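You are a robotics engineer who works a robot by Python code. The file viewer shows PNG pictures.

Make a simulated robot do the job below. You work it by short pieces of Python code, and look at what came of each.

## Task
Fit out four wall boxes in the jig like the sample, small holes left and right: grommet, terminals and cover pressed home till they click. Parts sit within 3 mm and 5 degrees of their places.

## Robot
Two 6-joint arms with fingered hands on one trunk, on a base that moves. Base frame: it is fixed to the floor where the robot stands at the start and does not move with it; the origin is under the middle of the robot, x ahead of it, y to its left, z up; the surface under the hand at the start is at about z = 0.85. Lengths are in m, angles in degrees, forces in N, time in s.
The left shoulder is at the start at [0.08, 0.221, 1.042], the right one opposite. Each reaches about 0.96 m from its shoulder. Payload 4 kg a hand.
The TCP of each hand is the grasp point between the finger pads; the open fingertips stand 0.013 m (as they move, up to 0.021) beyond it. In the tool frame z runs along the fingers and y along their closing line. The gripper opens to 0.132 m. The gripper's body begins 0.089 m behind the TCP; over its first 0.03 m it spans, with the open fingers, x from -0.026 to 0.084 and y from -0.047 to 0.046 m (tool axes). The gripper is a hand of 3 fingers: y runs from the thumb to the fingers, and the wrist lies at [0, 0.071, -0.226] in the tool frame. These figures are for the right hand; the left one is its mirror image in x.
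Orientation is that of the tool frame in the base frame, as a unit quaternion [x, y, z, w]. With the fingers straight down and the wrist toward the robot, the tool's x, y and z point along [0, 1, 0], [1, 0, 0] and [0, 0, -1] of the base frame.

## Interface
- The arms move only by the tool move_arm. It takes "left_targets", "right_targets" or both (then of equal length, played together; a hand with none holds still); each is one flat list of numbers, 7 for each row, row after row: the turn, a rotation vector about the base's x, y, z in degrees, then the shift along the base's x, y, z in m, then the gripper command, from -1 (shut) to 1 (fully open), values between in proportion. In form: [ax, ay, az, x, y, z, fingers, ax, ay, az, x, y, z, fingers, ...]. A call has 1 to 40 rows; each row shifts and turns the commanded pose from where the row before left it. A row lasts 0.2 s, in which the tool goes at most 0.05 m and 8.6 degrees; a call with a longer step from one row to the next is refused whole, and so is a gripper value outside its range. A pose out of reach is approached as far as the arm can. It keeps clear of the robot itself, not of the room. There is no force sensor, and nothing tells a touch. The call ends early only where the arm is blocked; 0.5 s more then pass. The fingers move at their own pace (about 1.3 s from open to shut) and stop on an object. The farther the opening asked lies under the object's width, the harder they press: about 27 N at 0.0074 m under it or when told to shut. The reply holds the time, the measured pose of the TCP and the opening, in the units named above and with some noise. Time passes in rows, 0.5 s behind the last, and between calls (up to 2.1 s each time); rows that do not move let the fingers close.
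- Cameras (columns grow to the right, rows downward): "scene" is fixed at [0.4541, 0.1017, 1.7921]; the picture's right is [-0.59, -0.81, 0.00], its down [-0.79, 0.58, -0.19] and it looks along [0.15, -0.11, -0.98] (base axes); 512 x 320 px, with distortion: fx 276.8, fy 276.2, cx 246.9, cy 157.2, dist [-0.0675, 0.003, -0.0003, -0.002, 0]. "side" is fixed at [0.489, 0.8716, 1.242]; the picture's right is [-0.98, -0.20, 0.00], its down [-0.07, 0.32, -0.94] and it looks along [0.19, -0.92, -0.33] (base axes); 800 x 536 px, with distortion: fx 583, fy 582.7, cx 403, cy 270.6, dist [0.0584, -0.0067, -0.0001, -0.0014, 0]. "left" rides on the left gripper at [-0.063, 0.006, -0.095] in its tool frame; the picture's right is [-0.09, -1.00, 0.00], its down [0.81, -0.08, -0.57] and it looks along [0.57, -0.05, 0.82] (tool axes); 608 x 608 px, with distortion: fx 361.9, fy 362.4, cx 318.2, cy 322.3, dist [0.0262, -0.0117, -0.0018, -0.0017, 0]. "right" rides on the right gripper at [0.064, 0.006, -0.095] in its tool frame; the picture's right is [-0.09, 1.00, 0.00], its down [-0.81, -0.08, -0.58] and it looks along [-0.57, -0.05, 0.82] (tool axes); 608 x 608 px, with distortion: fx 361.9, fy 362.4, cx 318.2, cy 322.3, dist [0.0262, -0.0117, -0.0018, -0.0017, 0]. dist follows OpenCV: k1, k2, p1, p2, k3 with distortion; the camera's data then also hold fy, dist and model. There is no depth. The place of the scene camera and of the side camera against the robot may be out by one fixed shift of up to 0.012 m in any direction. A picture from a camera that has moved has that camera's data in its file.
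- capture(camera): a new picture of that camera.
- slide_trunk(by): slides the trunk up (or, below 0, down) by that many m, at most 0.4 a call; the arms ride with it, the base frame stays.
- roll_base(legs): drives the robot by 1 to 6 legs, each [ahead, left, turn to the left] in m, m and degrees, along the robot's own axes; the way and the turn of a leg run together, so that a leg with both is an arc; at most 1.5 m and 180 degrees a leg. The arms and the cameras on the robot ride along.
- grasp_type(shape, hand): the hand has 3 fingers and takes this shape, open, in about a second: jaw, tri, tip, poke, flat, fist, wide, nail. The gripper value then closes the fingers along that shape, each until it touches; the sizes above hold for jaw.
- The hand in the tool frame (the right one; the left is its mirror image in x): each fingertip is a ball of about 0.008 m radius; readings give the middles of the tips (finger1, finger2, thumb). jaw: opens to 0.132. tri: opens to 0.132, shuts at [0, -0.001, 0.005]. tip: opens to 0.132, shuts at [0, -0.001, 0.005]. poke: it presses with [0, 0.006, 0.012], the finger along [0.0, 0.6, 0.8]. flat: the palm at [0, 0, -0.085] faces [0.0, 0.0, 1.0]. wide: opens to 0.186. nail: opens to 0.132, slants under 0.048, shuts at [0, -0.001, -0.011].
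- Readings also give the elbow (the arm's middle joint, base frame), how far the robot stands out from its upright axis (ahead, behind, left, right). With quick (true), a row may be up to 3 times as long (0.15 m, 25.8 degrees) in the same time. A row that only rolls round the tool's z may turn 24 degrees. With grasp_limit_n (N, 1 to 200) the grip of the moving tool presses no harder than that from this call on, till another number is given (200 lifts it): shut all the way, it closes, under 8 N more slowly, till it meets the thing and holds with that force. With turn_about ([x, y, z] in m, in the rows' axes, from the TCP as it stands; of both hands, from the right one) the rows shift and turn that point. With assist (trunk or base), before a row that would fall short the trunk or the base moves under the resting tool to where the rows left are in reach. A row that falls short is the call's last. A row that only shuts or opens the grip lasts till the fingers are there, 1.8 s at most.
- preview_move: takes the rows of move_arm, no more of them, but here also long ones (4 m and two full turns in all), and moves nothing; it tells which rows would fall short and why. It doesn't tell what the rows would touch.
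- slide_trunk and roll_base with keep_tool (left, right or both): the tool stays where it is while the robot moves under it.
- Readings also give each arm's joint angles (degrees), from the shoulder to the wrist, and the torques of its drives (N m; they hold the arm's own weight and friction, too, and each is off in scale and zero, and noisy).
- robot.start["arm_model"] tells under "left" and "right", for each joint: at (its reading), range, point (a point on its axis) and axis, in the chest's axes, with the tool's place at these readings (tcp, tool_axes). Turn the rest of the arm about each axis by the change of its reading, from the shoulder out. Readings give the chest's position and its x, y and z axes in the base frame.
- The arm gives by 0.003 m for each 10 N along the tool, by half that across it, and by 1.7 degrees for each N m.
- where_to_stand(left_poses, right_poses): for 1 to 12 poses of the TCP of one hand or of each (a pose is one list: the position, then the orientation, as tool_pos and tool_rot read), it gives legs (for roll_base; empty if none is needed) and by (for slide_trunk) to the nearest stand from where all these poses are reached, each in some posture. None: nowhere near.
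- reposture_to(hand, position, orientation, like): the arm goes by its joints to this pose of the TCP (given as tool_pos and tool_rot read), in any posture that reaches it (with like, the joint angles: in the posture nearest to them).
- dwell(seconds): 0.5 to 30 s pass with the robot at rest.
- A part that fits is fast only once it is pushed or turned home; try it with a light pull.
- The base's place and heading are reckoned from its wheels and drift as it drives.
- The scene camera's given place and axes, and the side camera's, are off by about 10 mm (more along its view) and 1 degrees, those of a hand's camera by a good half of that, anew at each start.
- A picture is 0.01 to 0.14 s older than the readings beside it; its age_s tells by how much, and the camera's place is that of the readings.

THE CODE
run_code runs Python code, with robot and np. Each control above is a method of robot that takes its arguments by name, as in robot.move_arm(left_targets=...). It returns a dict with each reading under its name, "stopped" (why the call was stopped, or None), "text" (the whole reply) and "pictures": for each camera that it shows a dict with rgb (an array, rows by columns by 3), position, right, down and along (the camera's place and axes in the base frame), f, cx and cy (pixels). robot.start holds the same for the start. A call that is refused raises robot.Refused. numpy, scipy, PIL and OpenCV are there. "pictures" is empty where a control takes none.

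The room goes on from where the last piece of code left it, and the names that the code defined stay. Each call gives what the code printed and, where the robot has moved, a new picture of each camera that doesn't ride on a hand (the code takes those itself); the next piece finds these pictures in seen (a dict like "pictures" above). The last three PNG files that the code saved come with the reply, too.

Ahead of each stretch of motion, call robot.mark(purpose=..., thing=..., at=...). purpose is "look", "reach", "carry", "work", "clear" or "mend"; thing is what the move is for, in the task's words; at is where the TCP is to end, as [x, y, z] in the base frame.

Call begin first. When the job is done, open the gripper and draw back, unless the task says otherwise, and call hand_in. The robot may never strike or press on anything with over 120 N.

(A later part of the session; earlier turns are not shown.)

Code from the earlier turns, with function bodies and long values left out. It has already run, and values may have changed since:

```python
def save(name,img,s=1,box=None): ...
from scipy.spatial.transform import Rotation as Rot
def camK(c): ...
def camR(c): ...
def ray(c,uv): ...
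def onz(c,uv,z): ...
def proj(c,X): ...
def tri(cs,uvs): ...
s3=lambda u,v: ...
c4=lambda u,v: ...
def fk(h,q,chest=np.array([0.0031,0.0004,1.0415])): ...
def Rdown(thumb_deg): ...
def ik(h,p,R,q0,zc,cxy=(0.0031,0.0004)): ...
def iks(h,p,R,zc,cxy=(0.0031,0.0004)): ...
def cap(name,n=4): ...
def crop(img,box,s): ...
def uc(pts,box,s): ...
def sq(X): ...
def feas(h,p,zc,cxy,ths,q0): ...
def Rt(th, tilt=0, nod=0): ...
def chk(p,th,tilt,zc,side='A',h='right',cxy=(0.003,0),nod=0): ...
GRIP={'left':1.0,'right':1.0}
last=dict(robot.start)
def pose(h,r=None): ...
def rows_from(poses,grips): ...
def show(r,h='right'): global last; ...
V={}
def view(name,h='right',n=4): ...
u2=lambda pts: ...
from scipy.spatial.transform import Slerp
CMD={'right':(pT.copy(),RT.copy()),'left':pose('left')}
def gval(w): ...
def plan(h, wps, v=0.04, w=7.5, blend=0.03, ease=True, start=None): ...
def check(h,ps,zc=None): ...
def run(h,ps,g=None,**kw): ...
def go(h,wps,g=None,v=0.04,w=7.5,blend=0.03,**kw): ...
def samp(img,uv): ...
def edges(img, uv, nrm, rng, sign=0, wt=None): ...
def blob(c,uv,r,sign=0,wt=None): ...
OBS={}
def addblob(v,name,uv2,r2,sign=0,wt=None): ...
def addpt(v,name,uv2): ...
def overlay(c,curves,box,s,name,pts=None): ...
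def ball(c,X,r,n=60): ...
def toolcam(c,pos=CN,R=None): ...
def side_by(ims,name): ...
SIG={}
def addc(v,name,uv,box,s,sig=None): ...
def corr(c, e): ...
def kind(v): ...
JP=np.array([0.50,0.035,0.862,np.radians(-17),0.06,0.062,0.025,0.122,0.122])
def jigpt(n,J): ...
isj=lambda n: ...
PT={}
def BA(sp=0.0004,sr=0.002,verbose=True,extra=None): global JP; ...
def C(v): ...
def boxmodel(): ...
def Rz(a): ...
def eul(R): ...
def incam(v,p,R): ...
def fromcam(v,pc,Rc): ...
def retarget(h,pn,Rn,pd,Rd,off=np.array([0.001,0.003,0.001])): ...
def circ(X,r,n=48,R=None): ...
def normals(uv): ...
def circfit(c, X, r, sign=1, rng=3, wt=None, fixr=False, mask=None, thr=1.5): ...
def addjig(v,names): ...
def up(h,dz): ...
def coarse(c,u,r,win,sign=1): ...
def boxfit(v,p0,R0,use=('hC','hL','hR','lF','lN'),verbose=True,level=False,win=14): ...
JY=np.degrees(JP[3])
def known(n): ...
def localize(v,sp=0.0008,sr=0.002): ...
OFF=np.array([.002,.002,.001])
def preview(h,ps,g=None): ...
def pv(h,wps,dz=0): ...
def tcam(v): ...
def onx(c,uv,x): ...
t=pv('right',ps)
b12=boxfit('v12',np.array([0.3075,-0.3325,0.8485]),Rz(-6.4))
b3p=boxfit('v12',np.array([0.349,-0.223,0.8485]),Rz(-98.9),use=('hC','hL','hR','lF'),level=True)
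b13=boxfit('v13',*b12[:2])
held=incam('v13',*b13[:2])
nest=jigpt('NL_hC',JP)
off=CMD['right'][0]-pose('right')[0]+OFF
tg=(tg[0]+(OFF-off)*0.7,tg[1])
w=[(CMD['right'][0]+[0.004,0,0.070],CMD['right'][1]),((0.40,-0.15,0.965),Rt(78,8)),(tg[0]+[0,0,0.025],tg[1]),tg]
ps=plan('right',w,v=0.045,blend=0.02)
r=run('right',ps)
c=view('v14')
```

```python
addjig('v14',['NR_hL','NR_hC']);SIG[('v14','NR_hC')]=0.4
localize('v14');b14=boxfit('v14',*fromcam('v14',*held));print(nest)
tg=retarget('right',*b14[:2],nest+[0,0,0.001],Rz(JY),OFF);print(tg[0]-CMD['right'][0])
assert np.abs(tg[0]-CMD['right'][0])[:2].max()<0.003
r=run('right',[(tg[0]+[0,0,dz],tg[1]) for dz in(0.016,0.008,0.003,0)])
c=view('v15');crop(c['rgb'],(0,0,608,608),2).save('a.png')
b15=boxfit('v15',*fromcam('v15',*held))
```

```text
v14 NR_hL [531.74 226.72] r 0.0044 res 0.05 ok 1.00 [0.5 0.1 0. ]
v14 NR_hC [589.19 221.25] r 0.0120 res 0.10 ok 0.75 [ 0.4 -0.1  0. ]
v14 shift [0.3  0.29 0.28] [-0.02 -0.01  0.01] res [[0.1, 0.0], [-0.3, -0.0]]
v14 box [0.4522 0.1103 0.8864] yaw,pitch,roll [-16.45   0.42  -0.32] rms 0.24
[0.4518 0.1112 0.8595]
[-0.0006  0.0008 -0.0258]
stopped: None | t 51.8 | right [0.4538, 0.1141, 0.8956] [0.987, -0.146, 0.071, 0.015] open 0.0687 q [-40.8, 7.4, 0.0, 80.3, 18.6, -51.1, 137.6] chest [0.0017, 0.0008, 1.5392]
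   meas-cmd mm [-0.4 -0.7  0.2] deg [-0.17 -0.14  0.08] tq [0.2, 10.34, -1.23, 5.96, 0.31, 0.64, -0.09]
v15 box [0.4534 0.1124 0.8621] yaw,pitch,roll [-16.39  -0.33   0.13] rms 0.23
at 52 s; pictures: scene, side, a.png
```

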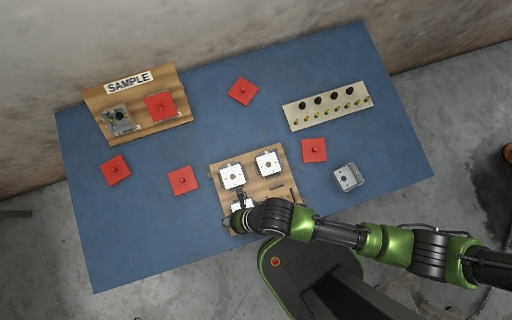

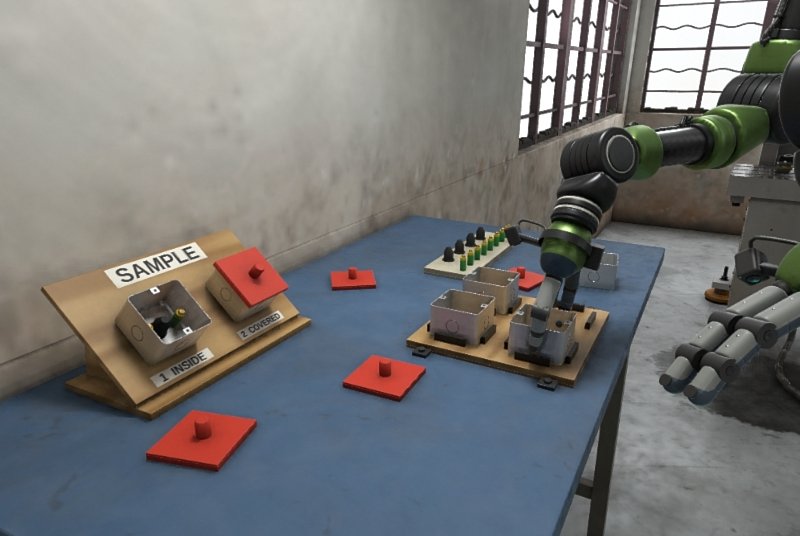

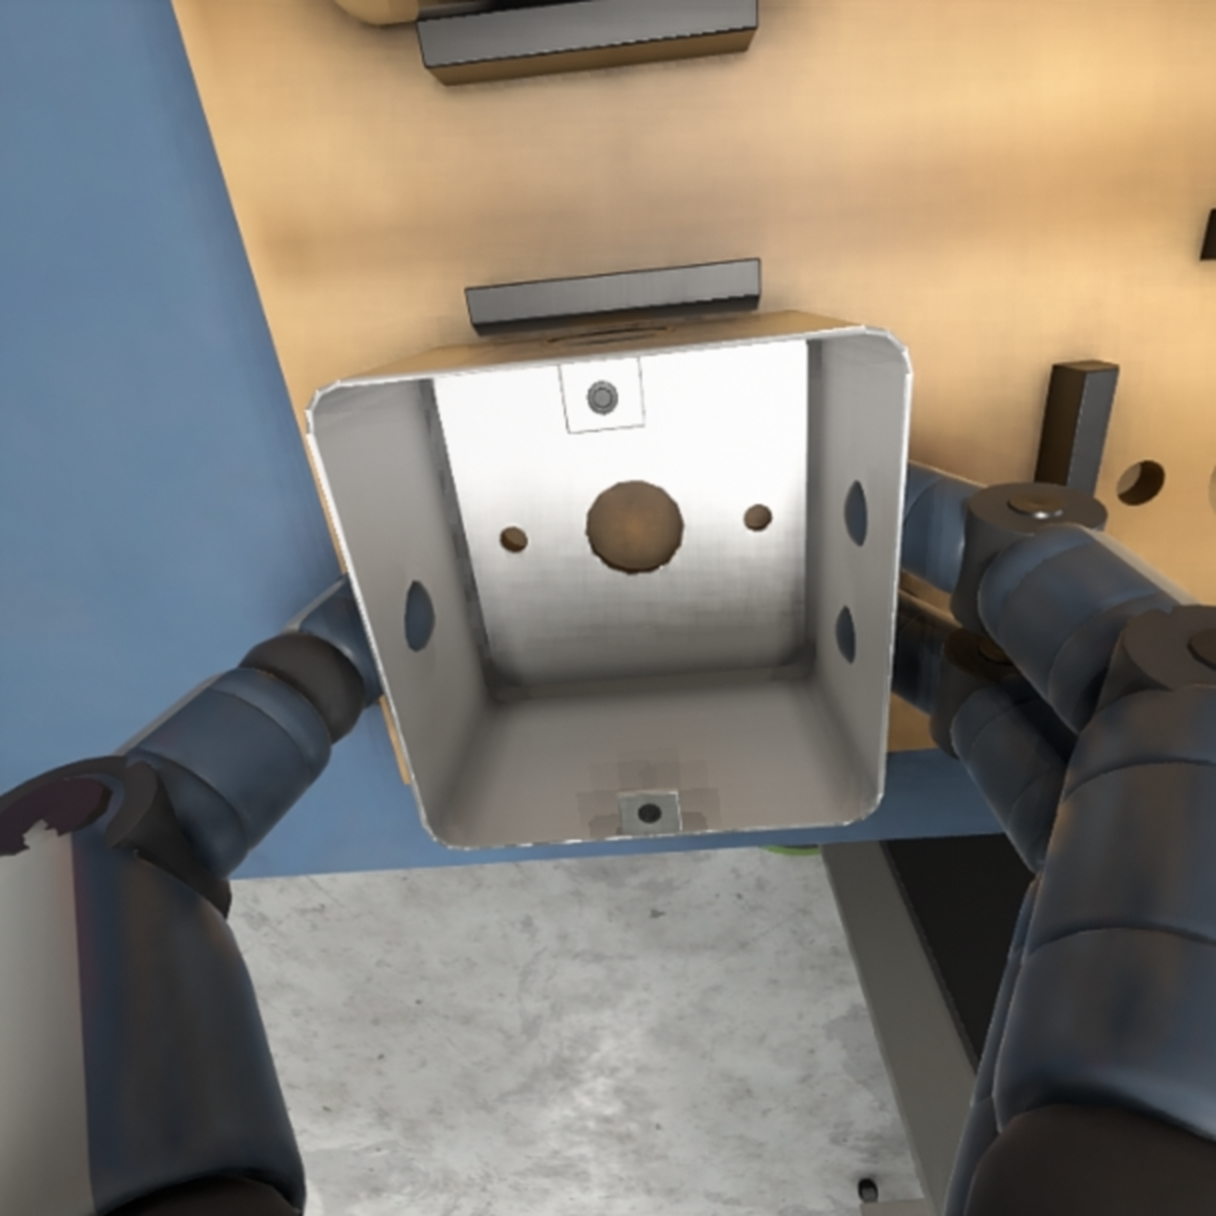

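```python
RB=Rt(-98.6,-10);pB=np.array([0.3505,-0.2215,0.925])
p0,R0c=CMD['right']
ps=[(p0+[0,0,0.02],R0c),(p0+[0,0,0.048],R0c)]
n=25
for i in range(1,n+1):
    s=i/n;u=0.85*s+0.15*(s*s*(3-2*s))
    th=73.4+(261.4-73.4)*u
    lean=Rot.from_rotvec(np.radians(-(8+2*s+12*np.sin(np.pi*s)))*np.array([-np.sin(np.radians(-16.6+8*s+15*np.sin(np.pi*s))),np.cos(np.radians(-16.6+8*s+15*np.sin(np.pi*s))),0])).as_matrix()
    R=lean@Rdown(th)
    if i<4: R=Slerp([0,1],Rot.from_matrix([R@(Rt(73.4,8).T@R0c),R]))(i/4).as_matrix()
    e=s*s*(3-2*s);z=np.interp(s,[0,0.06,0.14,0.8,1],[0.943,0.962,0.968,0.962,0.925])
    ps.append((np.r_[p0[:2]+(pB[:2]-p0[:2])*e,z],R))
print(eul(ps[-1][1]@RB.T))
rw=np.array(rows_from([CMD['right']]+ps,[0]*len(ps))).reshape(-1,7);print(np.linalg.norm(rw[:,:3],axis=1).max(),np.linalg.norm(rw[:,3:6],axis=1).max())
check('right',ps);print(pv('right',ps))
print([round(float(min((p+R@np.array([0,y,0.013]))[2] for y in(-.06,.06))),3) for p,R in ps])
```

```text
[-0.  0.  0.]
8.06750492280565 0.028000000000000025
ik err 0.0224 min [ -41.  -20.   84.  -40. -115.  -65.] max [-17.   7. 117.  30. -54. 141.]
right hand would fall short: row 16, 17, 18, 19, 20, 21, 22, 23, 24, 25, 26, 27 (row 16: joint 5 at its end (1 is at the shoulder); short by 0.022 m and 8.0 degrees; anot
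[0.902, 0.93, 0.942, 0.949, 0.951, 0.95, 0.948, 0.946, 0.943, 0.941, 0.938, 0.936, 0.934, 0.932, 0.931, 0.931, 0.931, 0.931, 0.932, 0.934, 0.936, 0.938, 0.933, 0.928, 0.923, 0.918, 0.912]
at 52 s; pictures: scene, side
```

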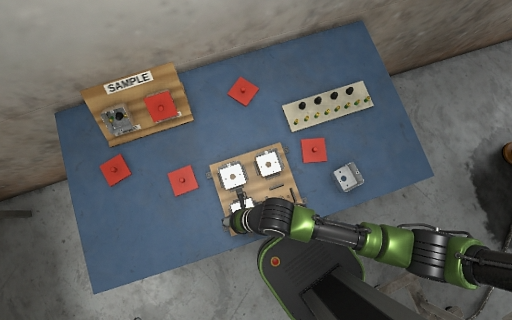

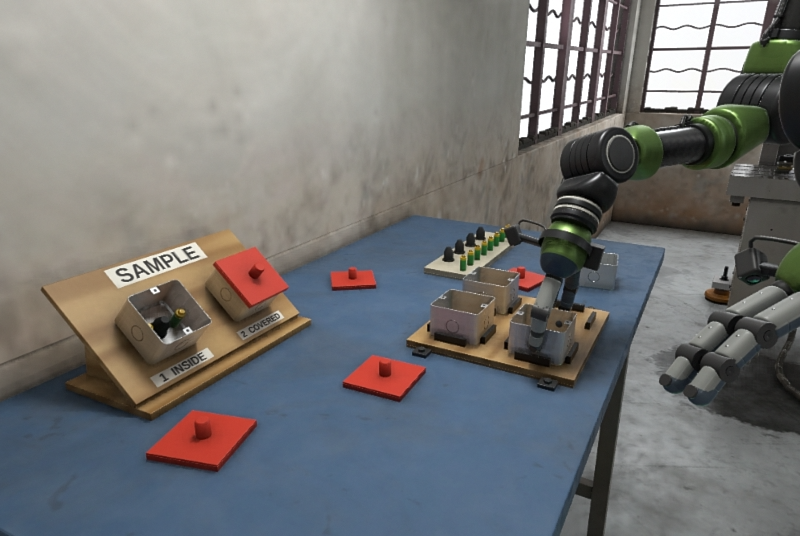

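```python
zc=last['chest position'][2];chz=np.array([0.0031,0.0004,zc])
qa=ik('right',p0+[0,0,0.05],R0c,last['right_joint angles'],zc)[0];qb=ik('right',pB,RB,[-20,-22,0,113,-42,-98,-59],zc)[0];print(qa,qb)
ps=[(p0+[0,0,0.02],R0c),(p0+[0,0,0.048],R0c)]
n=27
for i in range(1,n+1):
    s=i/n;u=0.85*s+0.15*(s*s*(3-2*s))
    q=qa+(qb-qa)*u;q[5]-=14*np.sin(np.pi*s);q[4]+=8*np.sin(np.pi*s)
    R=fk('right',q,chz)[1]
    e=s*s*(3-2*s);z=np.interp(s,[0,0.06,0.14,0.5,0.8,1],[0.943,0.962,0.97,0.98,0.968,0.925])
    ps.append((np.r_[p0[:2]+(pB[:2]-p0[:2])*e+[0.03*np.sin(np.pi*s),0],z],R))
ps[-1]=(pB,RB)
rw=np.array(rows_from([CMD['right']]+ps,[0]*len(ps))).reshape(-1,7);print(np.linalg.norm(rw[:,:3],axis=1).max(),np.linalg.norm(rw[:,3:6],axis=1).max())
check('right',ps);print(pv('right',ps))
print([round(float(min((p+R@np.array([0,y,0.013]))[2] for y in(-.06,.06))),3) for p,R in ps])
print([round(np.degrees(np.arccos(-R[2,2]))) for p,R in ps])
```

```text
[-40.822    6.7773   0.      88.9915  16.9474 -58.9642 140.906 ] [ -17.2534  -19.6944    0.      111.4957  -40.344  -100.7397  -65.155 ]
7.924191350224196 0.028000000000000025
ik err 0.0000 min [ -45.  -22.   84.  -40. -106.  -65.] max [-15.   9. 120.  18. -54. 141.]
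every row is in reach
[0.902, 0.93, 0.938, 0.942, 0.942, 0.941, 0.938, 0.935, 0.933, 0.931, 0.929, 0.929, 0.928, 0.928, 0.929, 0.93, 0.929, 0.929, 0.929, 0.93, 0.932, 0.933, 0.935, 0.934, 0.93, 0.926, 0.921, 0.917, 0.912]
[8, 8, 12, 16, 20, 24, 28, 31, 34, 37, 39, 41, 42, 42, 43, 42, 42, 40, 39, 37, 35, 32, 30, 27, 23, 20, 17, 13, 10]
at 52 s; pictures: scene, side
```

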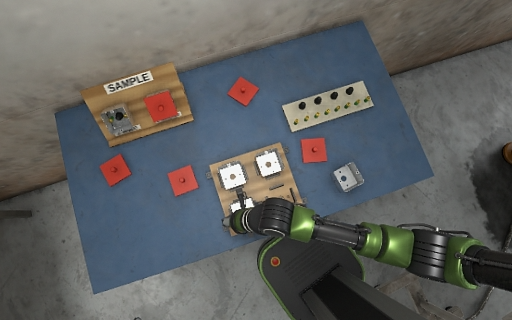

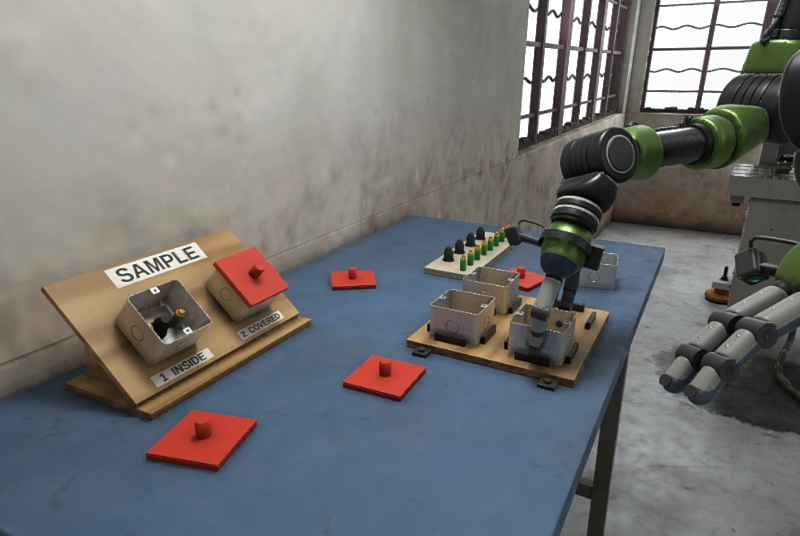

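```python
robot.mark(purpose='clear',thing='third wall box',at=(p0+[0,0,0.048]).tolist())
r=run('right',[CMD['right']],g=gval(0.094))
robot.mark(purpose='reach',thing='fourth wall box',at=[0.3505,-0.2215,0.886])
r=run('right',ps)
c=view('v16');crop(c['rgb'],(0,0,608,608),2).save('a.png')
```

```text
stopped: None | t 53.0 | right [0.4547, 0.1127, 0.8957] [0.987, -0.146, 0.071, 0.016] open 0.0933 q [-40.7, 7.3, 0.0, 80.1, 18.6, -50.9, 137.4] chest [0.0017, 0.0009, 1.5391]
   meas-cmd mm [ 0.5 -2.1  0.3] deg [-0.29 -0.13  0.07] tq [0.22, 11.02, -0.93, 6.67, 0.26, 0.49, -0.04]
stopped: None | t 59.3 | right [0.3513, -0.223, 0.9236] [0.074, 0.994, -0.007, 0.085] open 0.0934 q [-16.7, -19.4, 0.0, 111.3, -40.4, -100.5, -65.6] chest [0.0013, 0.0, 1.5391]
   meas-cmd mm [ 0.8 -1.5 -1.4] deg [-0.04  0.23  0.08] tq [0.12, 2.59, -1.44, 6.54, -0.44, -0.06, -0.02]
at 59 s; pictures: scene, side, a.png
```

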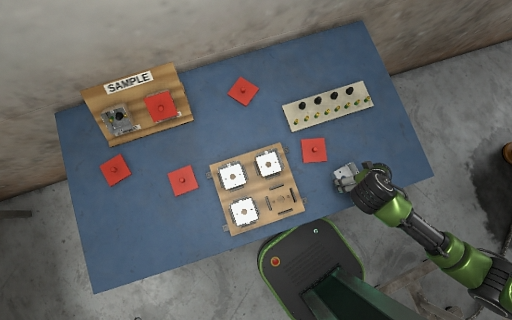

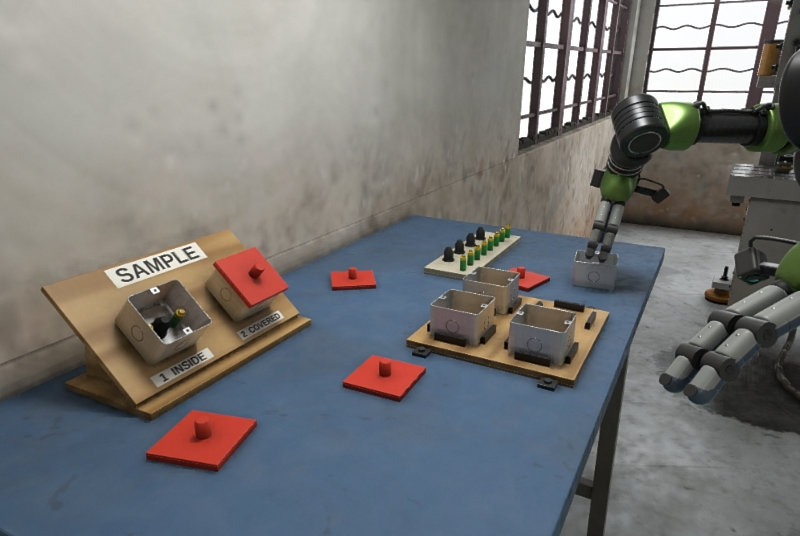

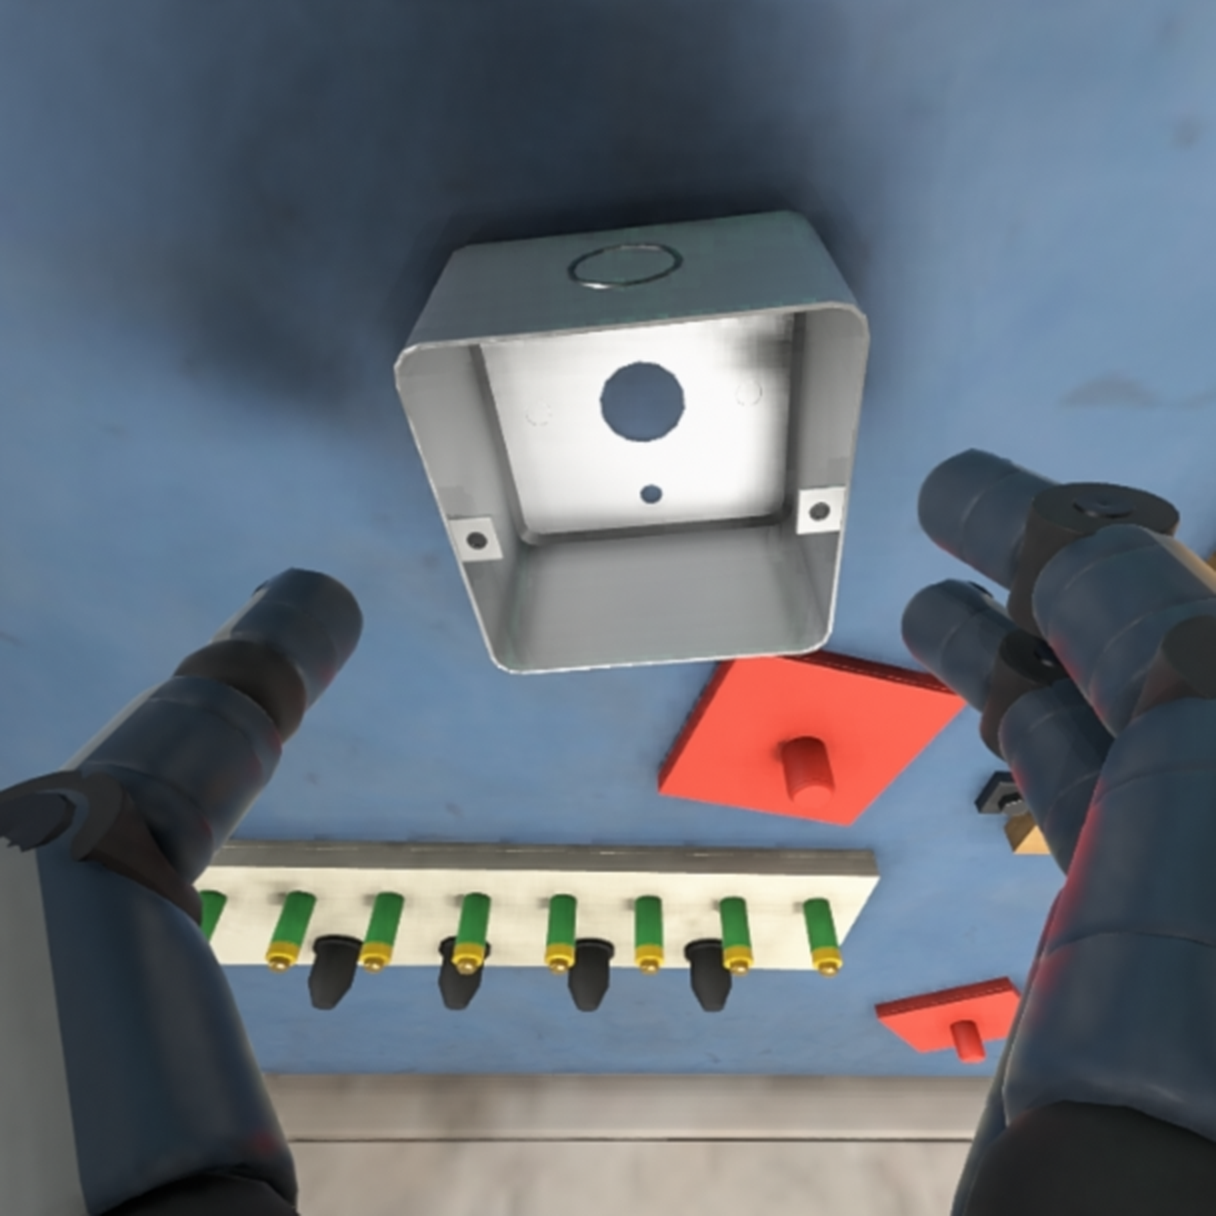

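```python
b16=boxfit('v16',np.array([0.349,-0.2233,0.8485]),Rz(-98.6),use=('hC','hL','lF','lN'),win=25)
for n,u in b16[2].items(): OBS[('v16','b3_'+n)]=u
for n,u in b3p[2].items(): OBS[('v12','b3_'+n)]=u
addc('S','b3_hC',(535,535),(290,125),10,0.3)
addc('v16','trayNL',(879,877),(0,0),2,0.7);addc('v16','jFR',(1013,853),(0,0),2,0.8)
addc('v16','c3b',(658,793),(0,0),2,0.7);addc('v16','c3a',(851,826),(0,0),2,0.7)
addc('v1','c3b',(650,859),(0,0),2,0.9);addc('v1','c3a',(495,782),(0,0),2,0.9)
for n,u in b12[2].items(): OBS[('v12','b4_'+n)]=u
BA(sp=0.0007,sr=0.003)
for n in PT: print(n,PT[n])
b16=boxfit('v16',np.array([0.349,-0.2233,0.8485]),Rz(-98.6),use=('hC','hL','lF','lN'),win=25)
```

```text
v16 box [ 0.3558 -0.2206  0.8503] yaw,pitch,roll [-98.41  -0.23  -0.3 ] rms 0.15
cost 50.8 dof 157
right [ 1.18  3.   -4.48] [ 0.07 -0.42 -0.28] sd [0.65 1.38 2.21] [0.11 0.09 0.12]
left [0. 0. 0.] [0. 0. 0.] sd [5. 5. 5.] [0.57 0.57 0.57]
S [-8.74 10.44 28.74] [ 0.4   0.31 -1.02] sd [8.01 5.9  3.28] [0.37 0.5  0.14]
D [-13.82   6.02   2.46] [ 0.02  0.34 -0.28] sd [2.34 2.95 3.04] [0.11 0.14 0.12]
jig [ 0.4963  0.0355  0.8608 -0.2914  0.06    0.062   0.025   0.1202  0.125 ] -16.7 sd [0.0009 0.0006 0.0025 0.002  0.0002 0.0002 0.0001 0.0004 0.0004]
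D   rms 0.20 []
S   rms 0.16 []
v1 [-0.71  0.01  0.19] [ 0.03 -0.02  0.01] rms 0.27 []
v10 [ 0.04  0.09 -0.17] [ 0.01 -0.01 -0.04] rms 0.17 []
v11 [ 0.04 -0.21  0.26] [ 0.06 -0.05 -0.11] rms 0.05 []
v12 [-0.06 -0.13  0.06] [-0.03  0.05  0.03] rms 0.02 []
v14 [0.25 0.21 0.05] [-0.04  0.02  0.03] rms 0.07 []
v16 [-0.02  0.04 -0.26] [-0.07  0.06  0.09] rms 0.28 []
v2 [0.31 0.11 0.23] [ 0.06  0.07 -0.1 ] rms 0.17 []
v3 [ 0.43 -0.08 -0.04] [-0.05  0.   -0.02] rms 0.02 []
v5 [ 0.59 -0.02  0.  ] [0.02 0.02 0.07] rms 0.35 []
v6 [0.13 0.   0.45] [ 0.01 -0.02 -0.02] rms 0.09 []
v7 [-0.97  0.04 -0.86] [ 0.   -0.15  0.02] rms 0.11 []
b1_hC [ 0.7638 -0.2802  0.8498]
b1_hL [ 0.7581 -0.2559  0.8497]
b1_hR [ 0.7692 -0.3046  0.8497]
b1_lF [ 0.7952 -0.2731  0.8989]
b1_lN [ 0.732  -0.2875  0.8986]
c2a [ 0.7746 -0.1751  0.8542]
c2b [ 0.7479 -0.1027  0.8588]
c3c [ 0.4327 -0.2113  0.857 ]
c3d [ 0.4733 -0.1414  0.8552]
g1 [ 0.6337 -0.2564  0.8871]
g2 [ 0.6174 -0.3137  0.8865]
g3 [ 0.5992 -0.3719  0.8876]
trayFL [ 0.6755 -0.2017  0.8609]
trayNL [ 0.58   -0.1728  0.8613]
trayNR [ 0.4901 -0.4706  0.8624]
b3_hC [ 0.3528 -0.2219  0.8477]
b3_hL [ 0.3778 -0.2257  0.8483]
b3_lF [ 0.3482 -0.2543  0.8976]
c3a [ 0.5438 -0.1827  0.8565]
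c3b [ 0.5025 -0.2523  0.8559]
v16 box [ 0.3523 -0.2218  0.8491] yaw,pitch,roll [-98.44  -0.05  -0.19] rms 0.15
at 59 s; pictures: none, as the robot has not moved
```

```python
def view(name,h='right',n=4):
    c=cap(h,n);c['tool']=pose(h);c['read']=dict(last);c['cmd']=CMD[h];V[name]=c
    return c
r=go('right',[((0.3515,-0.2205,0.887),Rt(-98.5,-10))],v=0.025)
r=run('right',[CMD['right']],g=gval(0.064));print(r['right_fingertips'])
view('v17');b17=boxfit('v17',*b16[:2],use=('hC','hL','lF','lN'));held=incam('v17',*b17[:2])
assert 0.064<r['right_opening']<0.075
JY=np.degrees(JP[3]);nest=jigpt('NR_hC',JP)
OFF=np.array([.001,.001,.001])
tg=retarget('right',*b17[:2],nest+[0,0,0.026],Rz(JY),off=OFF);print(tg[0],eul(tg[1]@Rt(0,-10).T))
w=[(CMD['right'][0]+[0,0,0.05],CMD['right'][1]),(tg[0]+[-0.002,-0.01,0.03],Rt(-22,-10)),tg]
ps=plan('right',w,v=0.045,w=8.2,blend=0.02);check('right',ps);print(pv('right',ps));print(np.array([np.r_[p,eul(R@Rt(0,-10).T)[0]] for p,R in ps]))
crop(V['v17']['rgb'],(0,0,608,608),1.5).save('a.png')
```

```text
ik err 0.0000 min [-17. -19. 104. -40. -99. -64.] max [-17. -19. 109. -40. -96. -61.]
stopped: None | t 60.3 | right [0.3521, -0.2224, 0.8869] [0.075, 0.994, -0.008, 0.085] open 0.0934 q [-17.1, -18.5, 0.0, 104.3, -39.9, -96.1, -61.4] chest [0.0011, 0.0, 1.5392]
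   meas-cmd mm [ 0.6 -1.9 -0.1] deg [-0.15  0.24 -0.15] tq [0.37, 2.0, -1.28, 5.66, -0.4, 0.05, 0.06]
stopped: None | t 61.7 | right [0.3521, -0.2225, 0.8865] [0.075, 0.994, -0.008, 0.085] open 0.0686 q [-17.0, -18.5, 0.0, 104.2, -39.9, -96.0, -61.3] chest [0.0011, 0.0, 1.5392]
   meas-cmd mm [ 0.6 -2.  -0.5] deg [-0.15  0.24 -0.15] tq [-0.19, 2.41, -0.92, 6.54, -0.6, -0.06, 0.03]
[[0.0122, 0.0444, 0.0045], [-0.0114, 0.0436, 0.0051], [0.0, -0.0423, 0.0043]]
  poor hC 21.58 24.84 0.51
v17 box [ 0.351  -0.2232  0.85  ] yaw,pitch,roll [-98.63  -0.47  -0.33] rms 0.00
[ 0.4205 -0.0062  0.9238] [-16.56   0.47   0.33]
ik err 0.0000 min [ -37.  -20.  102.  -41. -101. -117.] max [-17.  -8. 113. -28. -64. -64.]
every row is in reach
[[  0.3515  -0.2205   0.9121 -98.5   ]
 [  0.3542  -0.2121   0.9373 -95.36  ]
 [  0.3609  -0.192    0.9394 -87.81  ]
 [  0.3675  -0.1716   0.941  -80.2   ]
 [  0.3742  -0.1513   0.9427 -72.58  ]
 [  0.3809  -0.131    0.9444 -64.96  ]
 [  0.3875  -0.1106   0.9461 -57.35  ]
 [  0.3942  -0.0903   0.9477 -49.73  ]
 [  0.4009  -0.07     0.9494 -42.12  ]
 [  0.4076  -0.0496   0.9511 -34.5   ]
 [  0.4142  -0.0293   0.9528 -26.89  ]
 [  0.4194  -0.0116   0.9395 -19.43  ]
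 [  0.4205  -0.0062   0.9238 -16.56  ]]
at 62 s; pictures: scene, side, a.png
```

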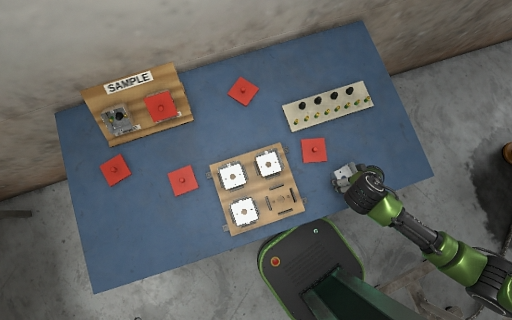

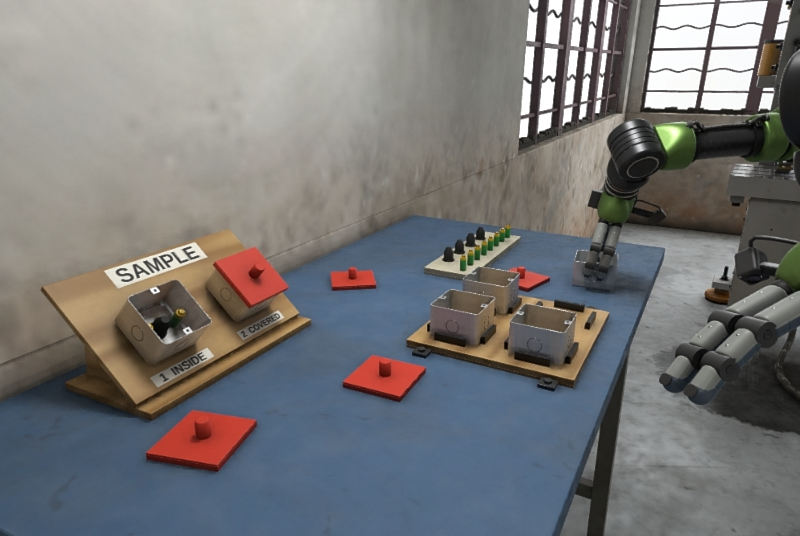

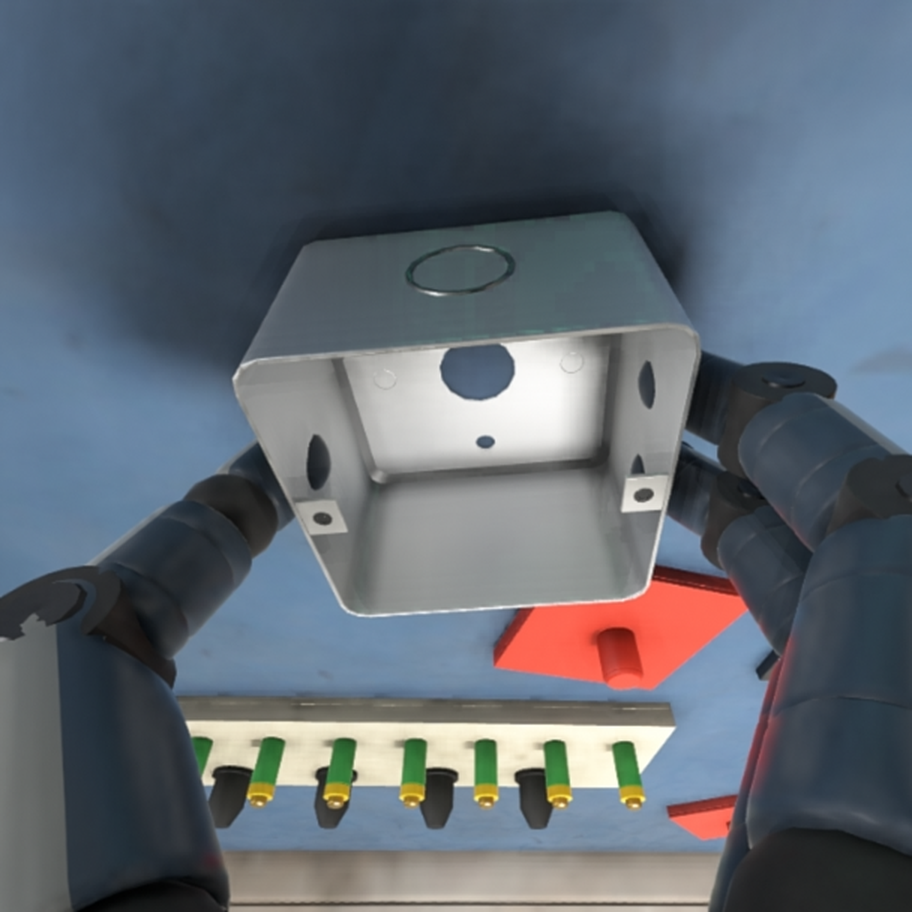

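```python
robot.mark(purpose='carry',thing='fourth wall box',at=(tg[0]-[0,0,.026]).tolist())
r=run('right',ps)
c=view('v18');crop(c['rgb'],(0,0,608,608),2).save('a.png')
b18=boxfit('v18',*fromcam('v18',*held),use=('hL','lF','lN'));print(nest)
```

```text
stopped: None | t 64.9 | right [0.4225, -0.0061, 0.9253] [-0.597, 0.797, 0.058, 0.069] open 0.0688 q [-36.4, -8.2, 0.0, 101.9, -28.1, -63.7, -117.7] chest [0.0016, 0.0004, 1.5392]
   meas-cmd mm [2.  0.1 1.5] deg [0.03 0.1  0.28] tq [-0.18, 6.01, -0.96, 7.25, -0.22, 0.53, 0.02]
v18 box [ 0.4204 -0.0067  0.8879] yaw,pitch,roll [-16.3    0.43   0.11] rms 0.00
[ 0.421  -0.0067  0.8608]
at 65 s; pictures: scene, side, a.png
```

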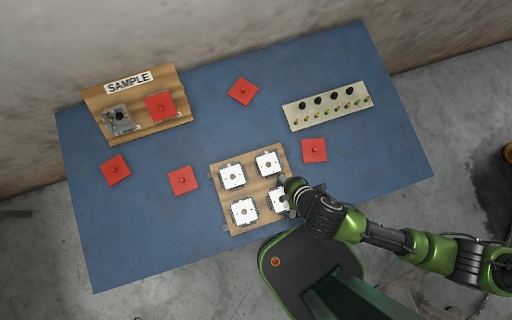

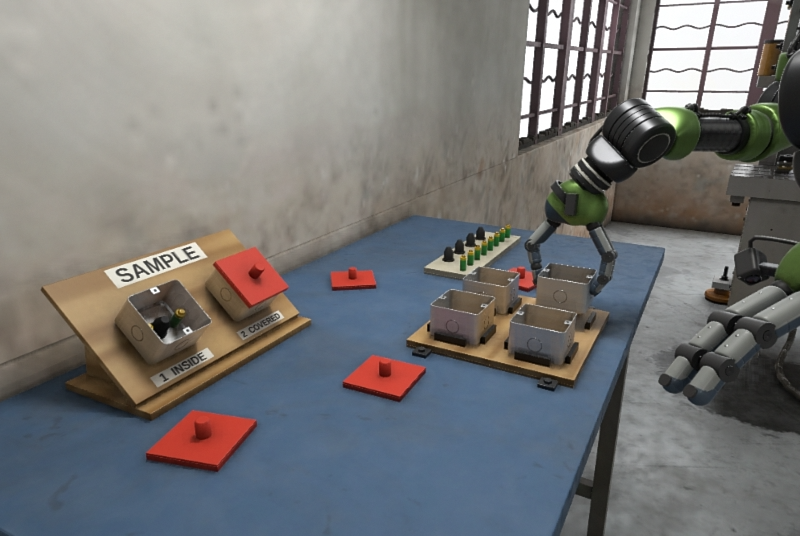

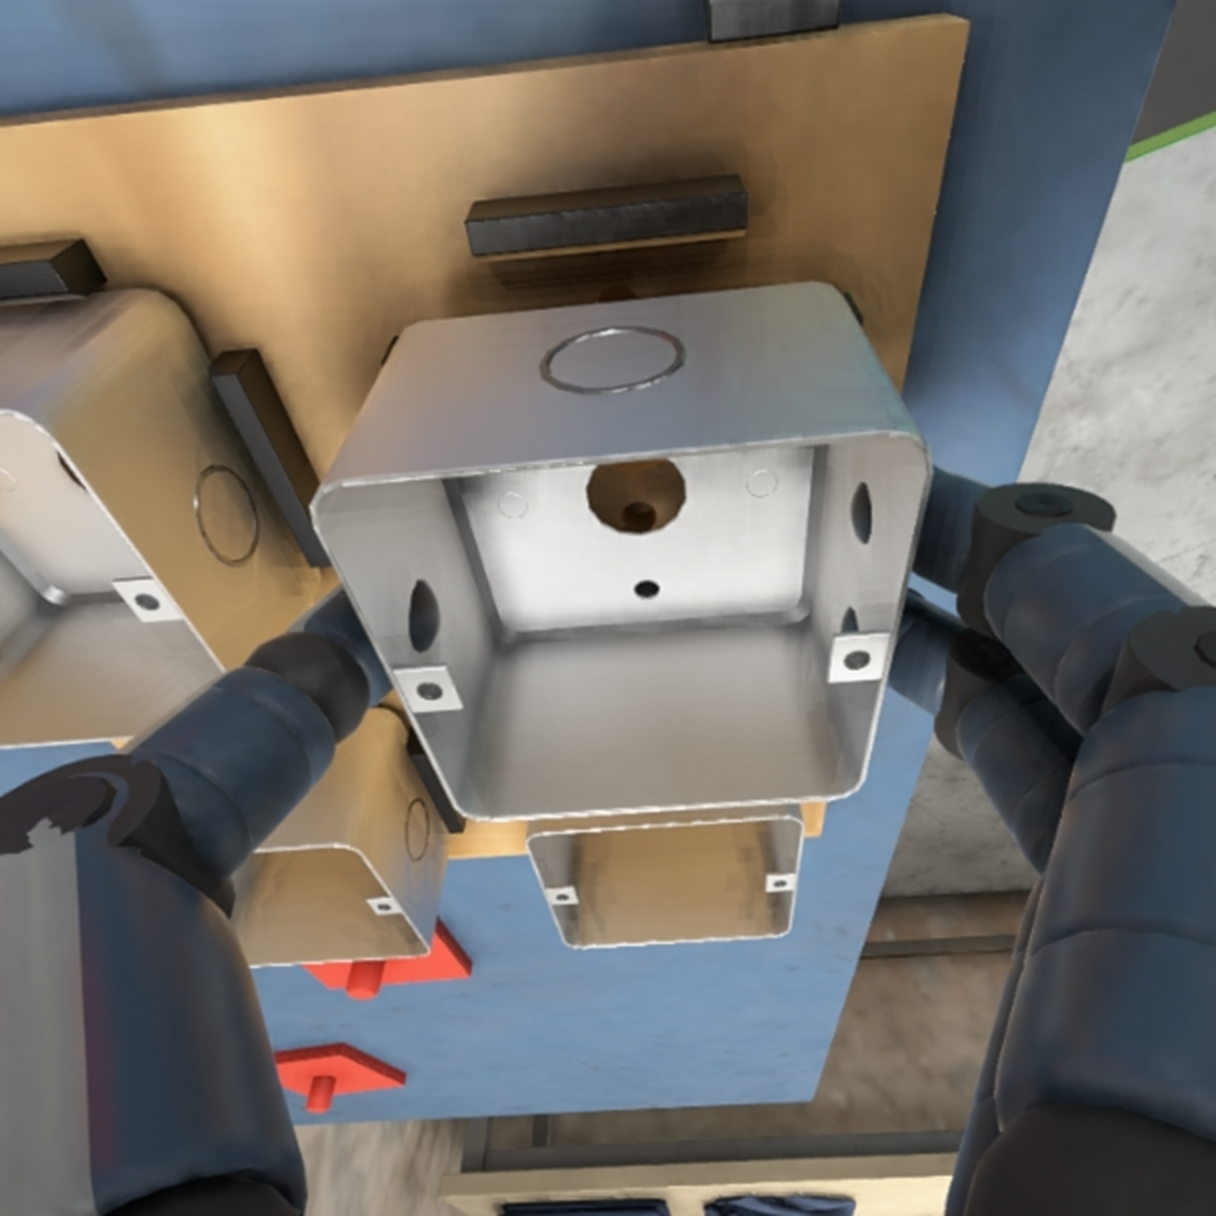

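```python
FZ=0.0018
def seatpose(n): return jigpt(n+'_hC',JP)+[0,0,FZ],Rz(np.degrees(JP[3]))
for n,l,uv,r_ in[('FR','lN',(147,601),11),('NL','lF',(562,897),5),('NL','lN',(780,883),5),('FL','lN',(384,905),5)]:
    p,R=seatpose(n);PT[n+'box_'+l]=p+R@boxmodel()[l];addblob('v18',n+'box_'+l,uv,r_,1);SIG[('v18',n+'box_'+l)]=0.7
addc('v18','jNR',(968,22),(0,0),2,0.7);addc('v18','NR_hL',(639,513),(0,0),2,0.7)
localize('v18')
b18=boxfit('v18',*fromcam('v18',*held),use=('hL','lF','lN'))
o=circfit(C('v18'),b18[0],0.01,1);print(o)
print(nest)
tg=retarget('right',*b18[:2],nest+[0,0,0.001],Rz(JY),OFF);print(tg[0]-CMD['right'][0])
assert np.abs(tg[0]-CMD['right'][0])[:2].max()<0.002
r=run('right',[(tg[0]+[0,0,dz],tg[1]) for dz in(0.016,0.008,0.003,0)])
c=view('v19');crop(c['rgb'],(0,0,608,608),2).save('a.png')
b19=boxfit('v19',*fromcam('v19',*held),use=('hL','lF','lN'))
```

```text
v18 FRbox_lN [ 73.19 300.59] moved [-0.1  0.3] r 4.64 res 0.15
v18 NLbox_lF [280.76 448.11] moved [ 0.  -0.1] r 1.97 res 0.11
v18 NLbox_lN [389.55 441.36] moved [-0.2  0.1] r 2.14 res 0.07
v18 FLbox_lN [191.57 453.06] moved [-0.2  0.8] r 2.09 res 0.06
v18 shift [ 0.45  0.92 -0.34] [-0.05  0.02 -0.05] res [[1.3, 0.5], [-0.1, -0.3], [-0.1, -0.0], [-1.2, 0.4], [0.0, -0.7], [-0.3, 0.7]]
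v18 box [ 0.4202 -0.0061  0.8888] yaw,pitch,roll [-16.24   0.41   0.15] rms 0.00
(array([317.6959, 246.4689]), np.float64(0.009830999115699865), 0.15649942442934525, np.float64(0.7916666666666666), array([ 0.4202, -0.006 ,  0.8888]))
[ 0.421  -0.0067  0.8608]
[ 0.0006 -0.0004 -0.027 ]
stopped: None | t 66.0 | right [0.422, -0.0082, 0.8974] [-0.594, 0.8, 0.053, 0.071] open 0.0688 q [-36.5, -7.9, 0.0, 97.1, -30.1, -59.9, -114.5] chest [0.0006, 0.0002, 1.5393]
   meas-cmd mm [ 0.9 -1.5  0.6] deg [-0.02 -0.03  0.2 ] tq [0.25, 5.5, -1.17, 5.94, -0.22, 0.34, -0.05]
v19 box [ 0.4193 -0.0097  0.8602] yaw,pitch,roll [-16.73  -0.04  -0.3 ] rms 0.00
at 66 s; pictures: scene, side, a.png
```

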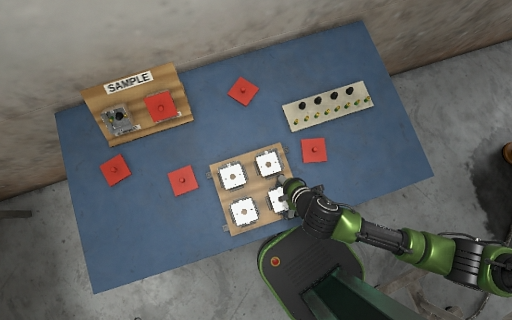

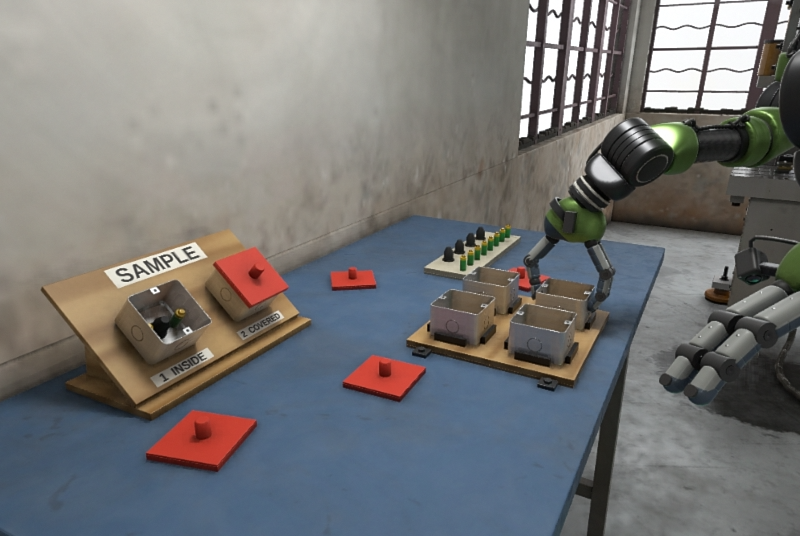

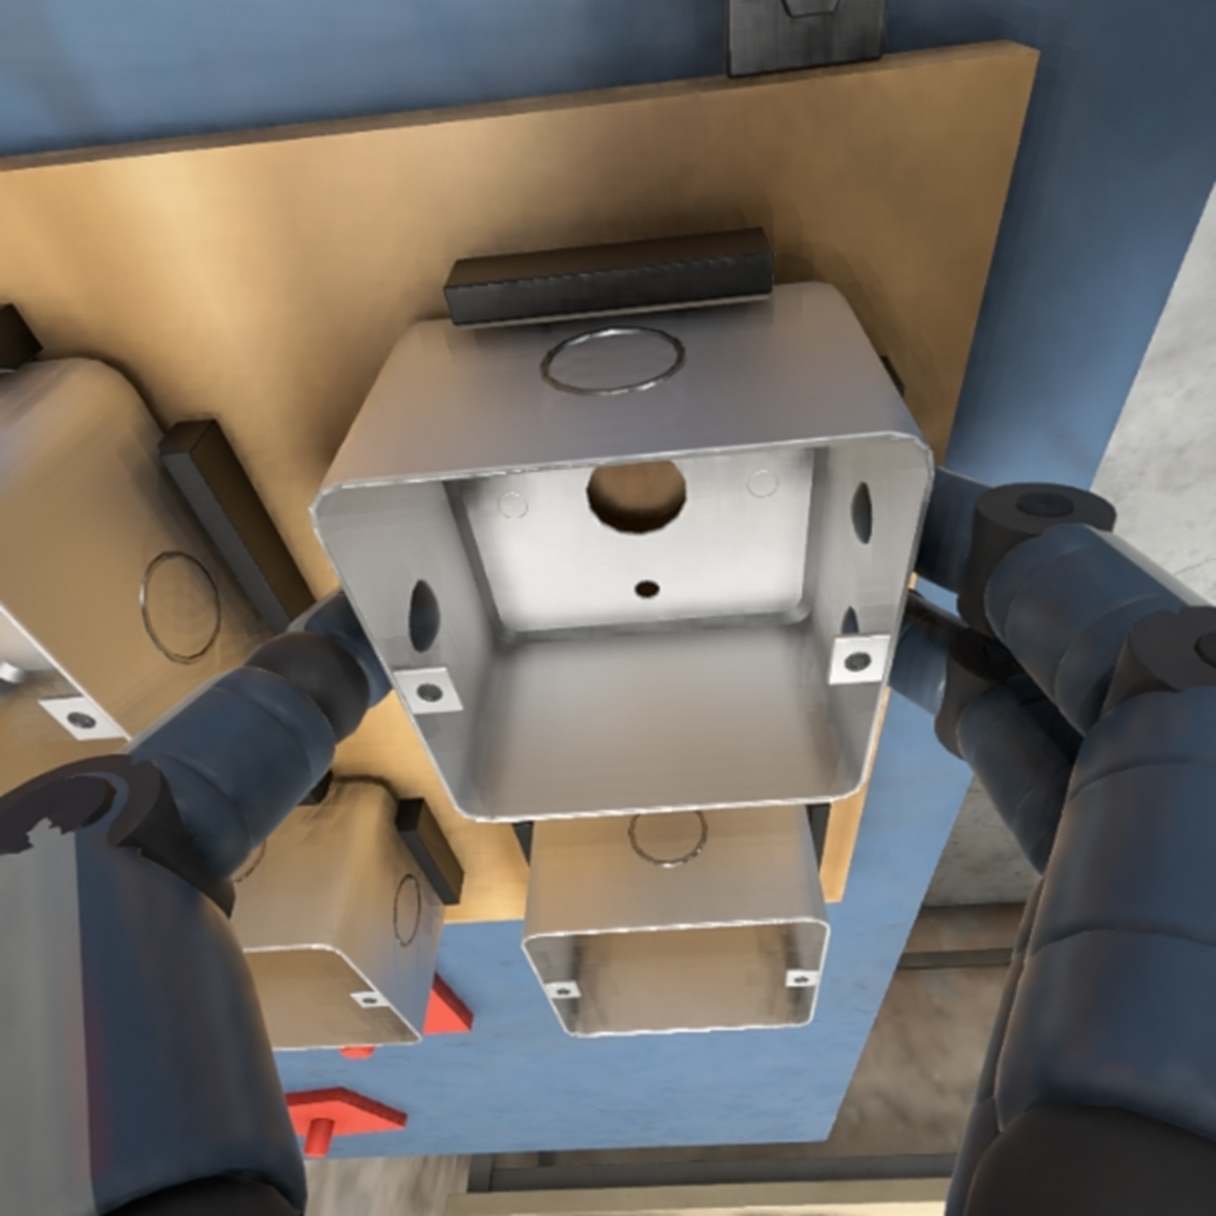

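```python
for k_ in [k for k in OBS if 'box_' in k[1]]: OBS.pop(k_)
robot.mark(purpose='clear',thing='fourth wall box',at=up('right',0.06)[0].tolist())
r=run('right',[CMD['right']],g=gval(0.088))
p0=CMD['right'][0]
robot.mark(purpose='reach',thing='first grommet',at=[0.634,-0.256,0.88])
r=go('right',[(p0+[0,0,0.065],CMD['right'][1]),((0.50,-0.11,0.97),Rt(-20,-3))],v=0.045)
r=robot.grasp_type(shape='tip',hand='right');show(r);GRIP['right']=1.0;print(r['right_fingertips'])
c=view('v20');crop(c['rgb'],(0,0,608,608),2).save('a.png')
```

```text
stopped: None | t 67.1 | right [0.4227, -0.0089, 0.8953] [-0.594, 0.8, 0.053, 0.07] open 0.0878 q [-36.5, -7.9, 0.0, 96.8, -30.2, -59.7, -114.4] chest [0.0009, 0.0, 1.5392]
   meas-cmd mm [ 1.6 -2.2 -1.5] deg [-0.09  0.06  0.21] tq [0.27, 6.08, -1.09, 6.69, -0.21, 0.35, 0.04]
ik err 0.0000 min [ -37.   -8.  101.  -29.  -69. -137.] max [ -20.   -2.  107.  -24.  -63. -116.]
stopped: None | t 68.8 | right [0.502, -0.111, 0.9686] [-0.574, 0.818, 0.017, 0.022] open 0.0878 q [-19.1, -1.6, 0.0, 102.9, -23.5, -68.7, -137.7] chest [0.0012, 0.0019, 1.5396]
   meas-cmd mm [ 2.  -1.  -1.4] deg [0.22 0.07 0.12] tq [0.09, 8.34, -1.01, 6.82, -0.31, 0.51, -0.07]
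stopped: None | t 69.7 | right [0.5022, -0.1108, 0.9687] [-0.574, 0.819, 0.015, 0.022] open 0.1319 q [-19.2, -1.6, 0.0, 102.9, -23.6, -68.6, -137.6] chest [0.0011, 0.0019, 1.5396]
[[0.0118, 0.0738, 0.0053], [-0.0122, 0.074, 0.0059], [-0.0005, -0.0745, 0.0037]]
at 70 s; pictures: scene, side, a.png
```

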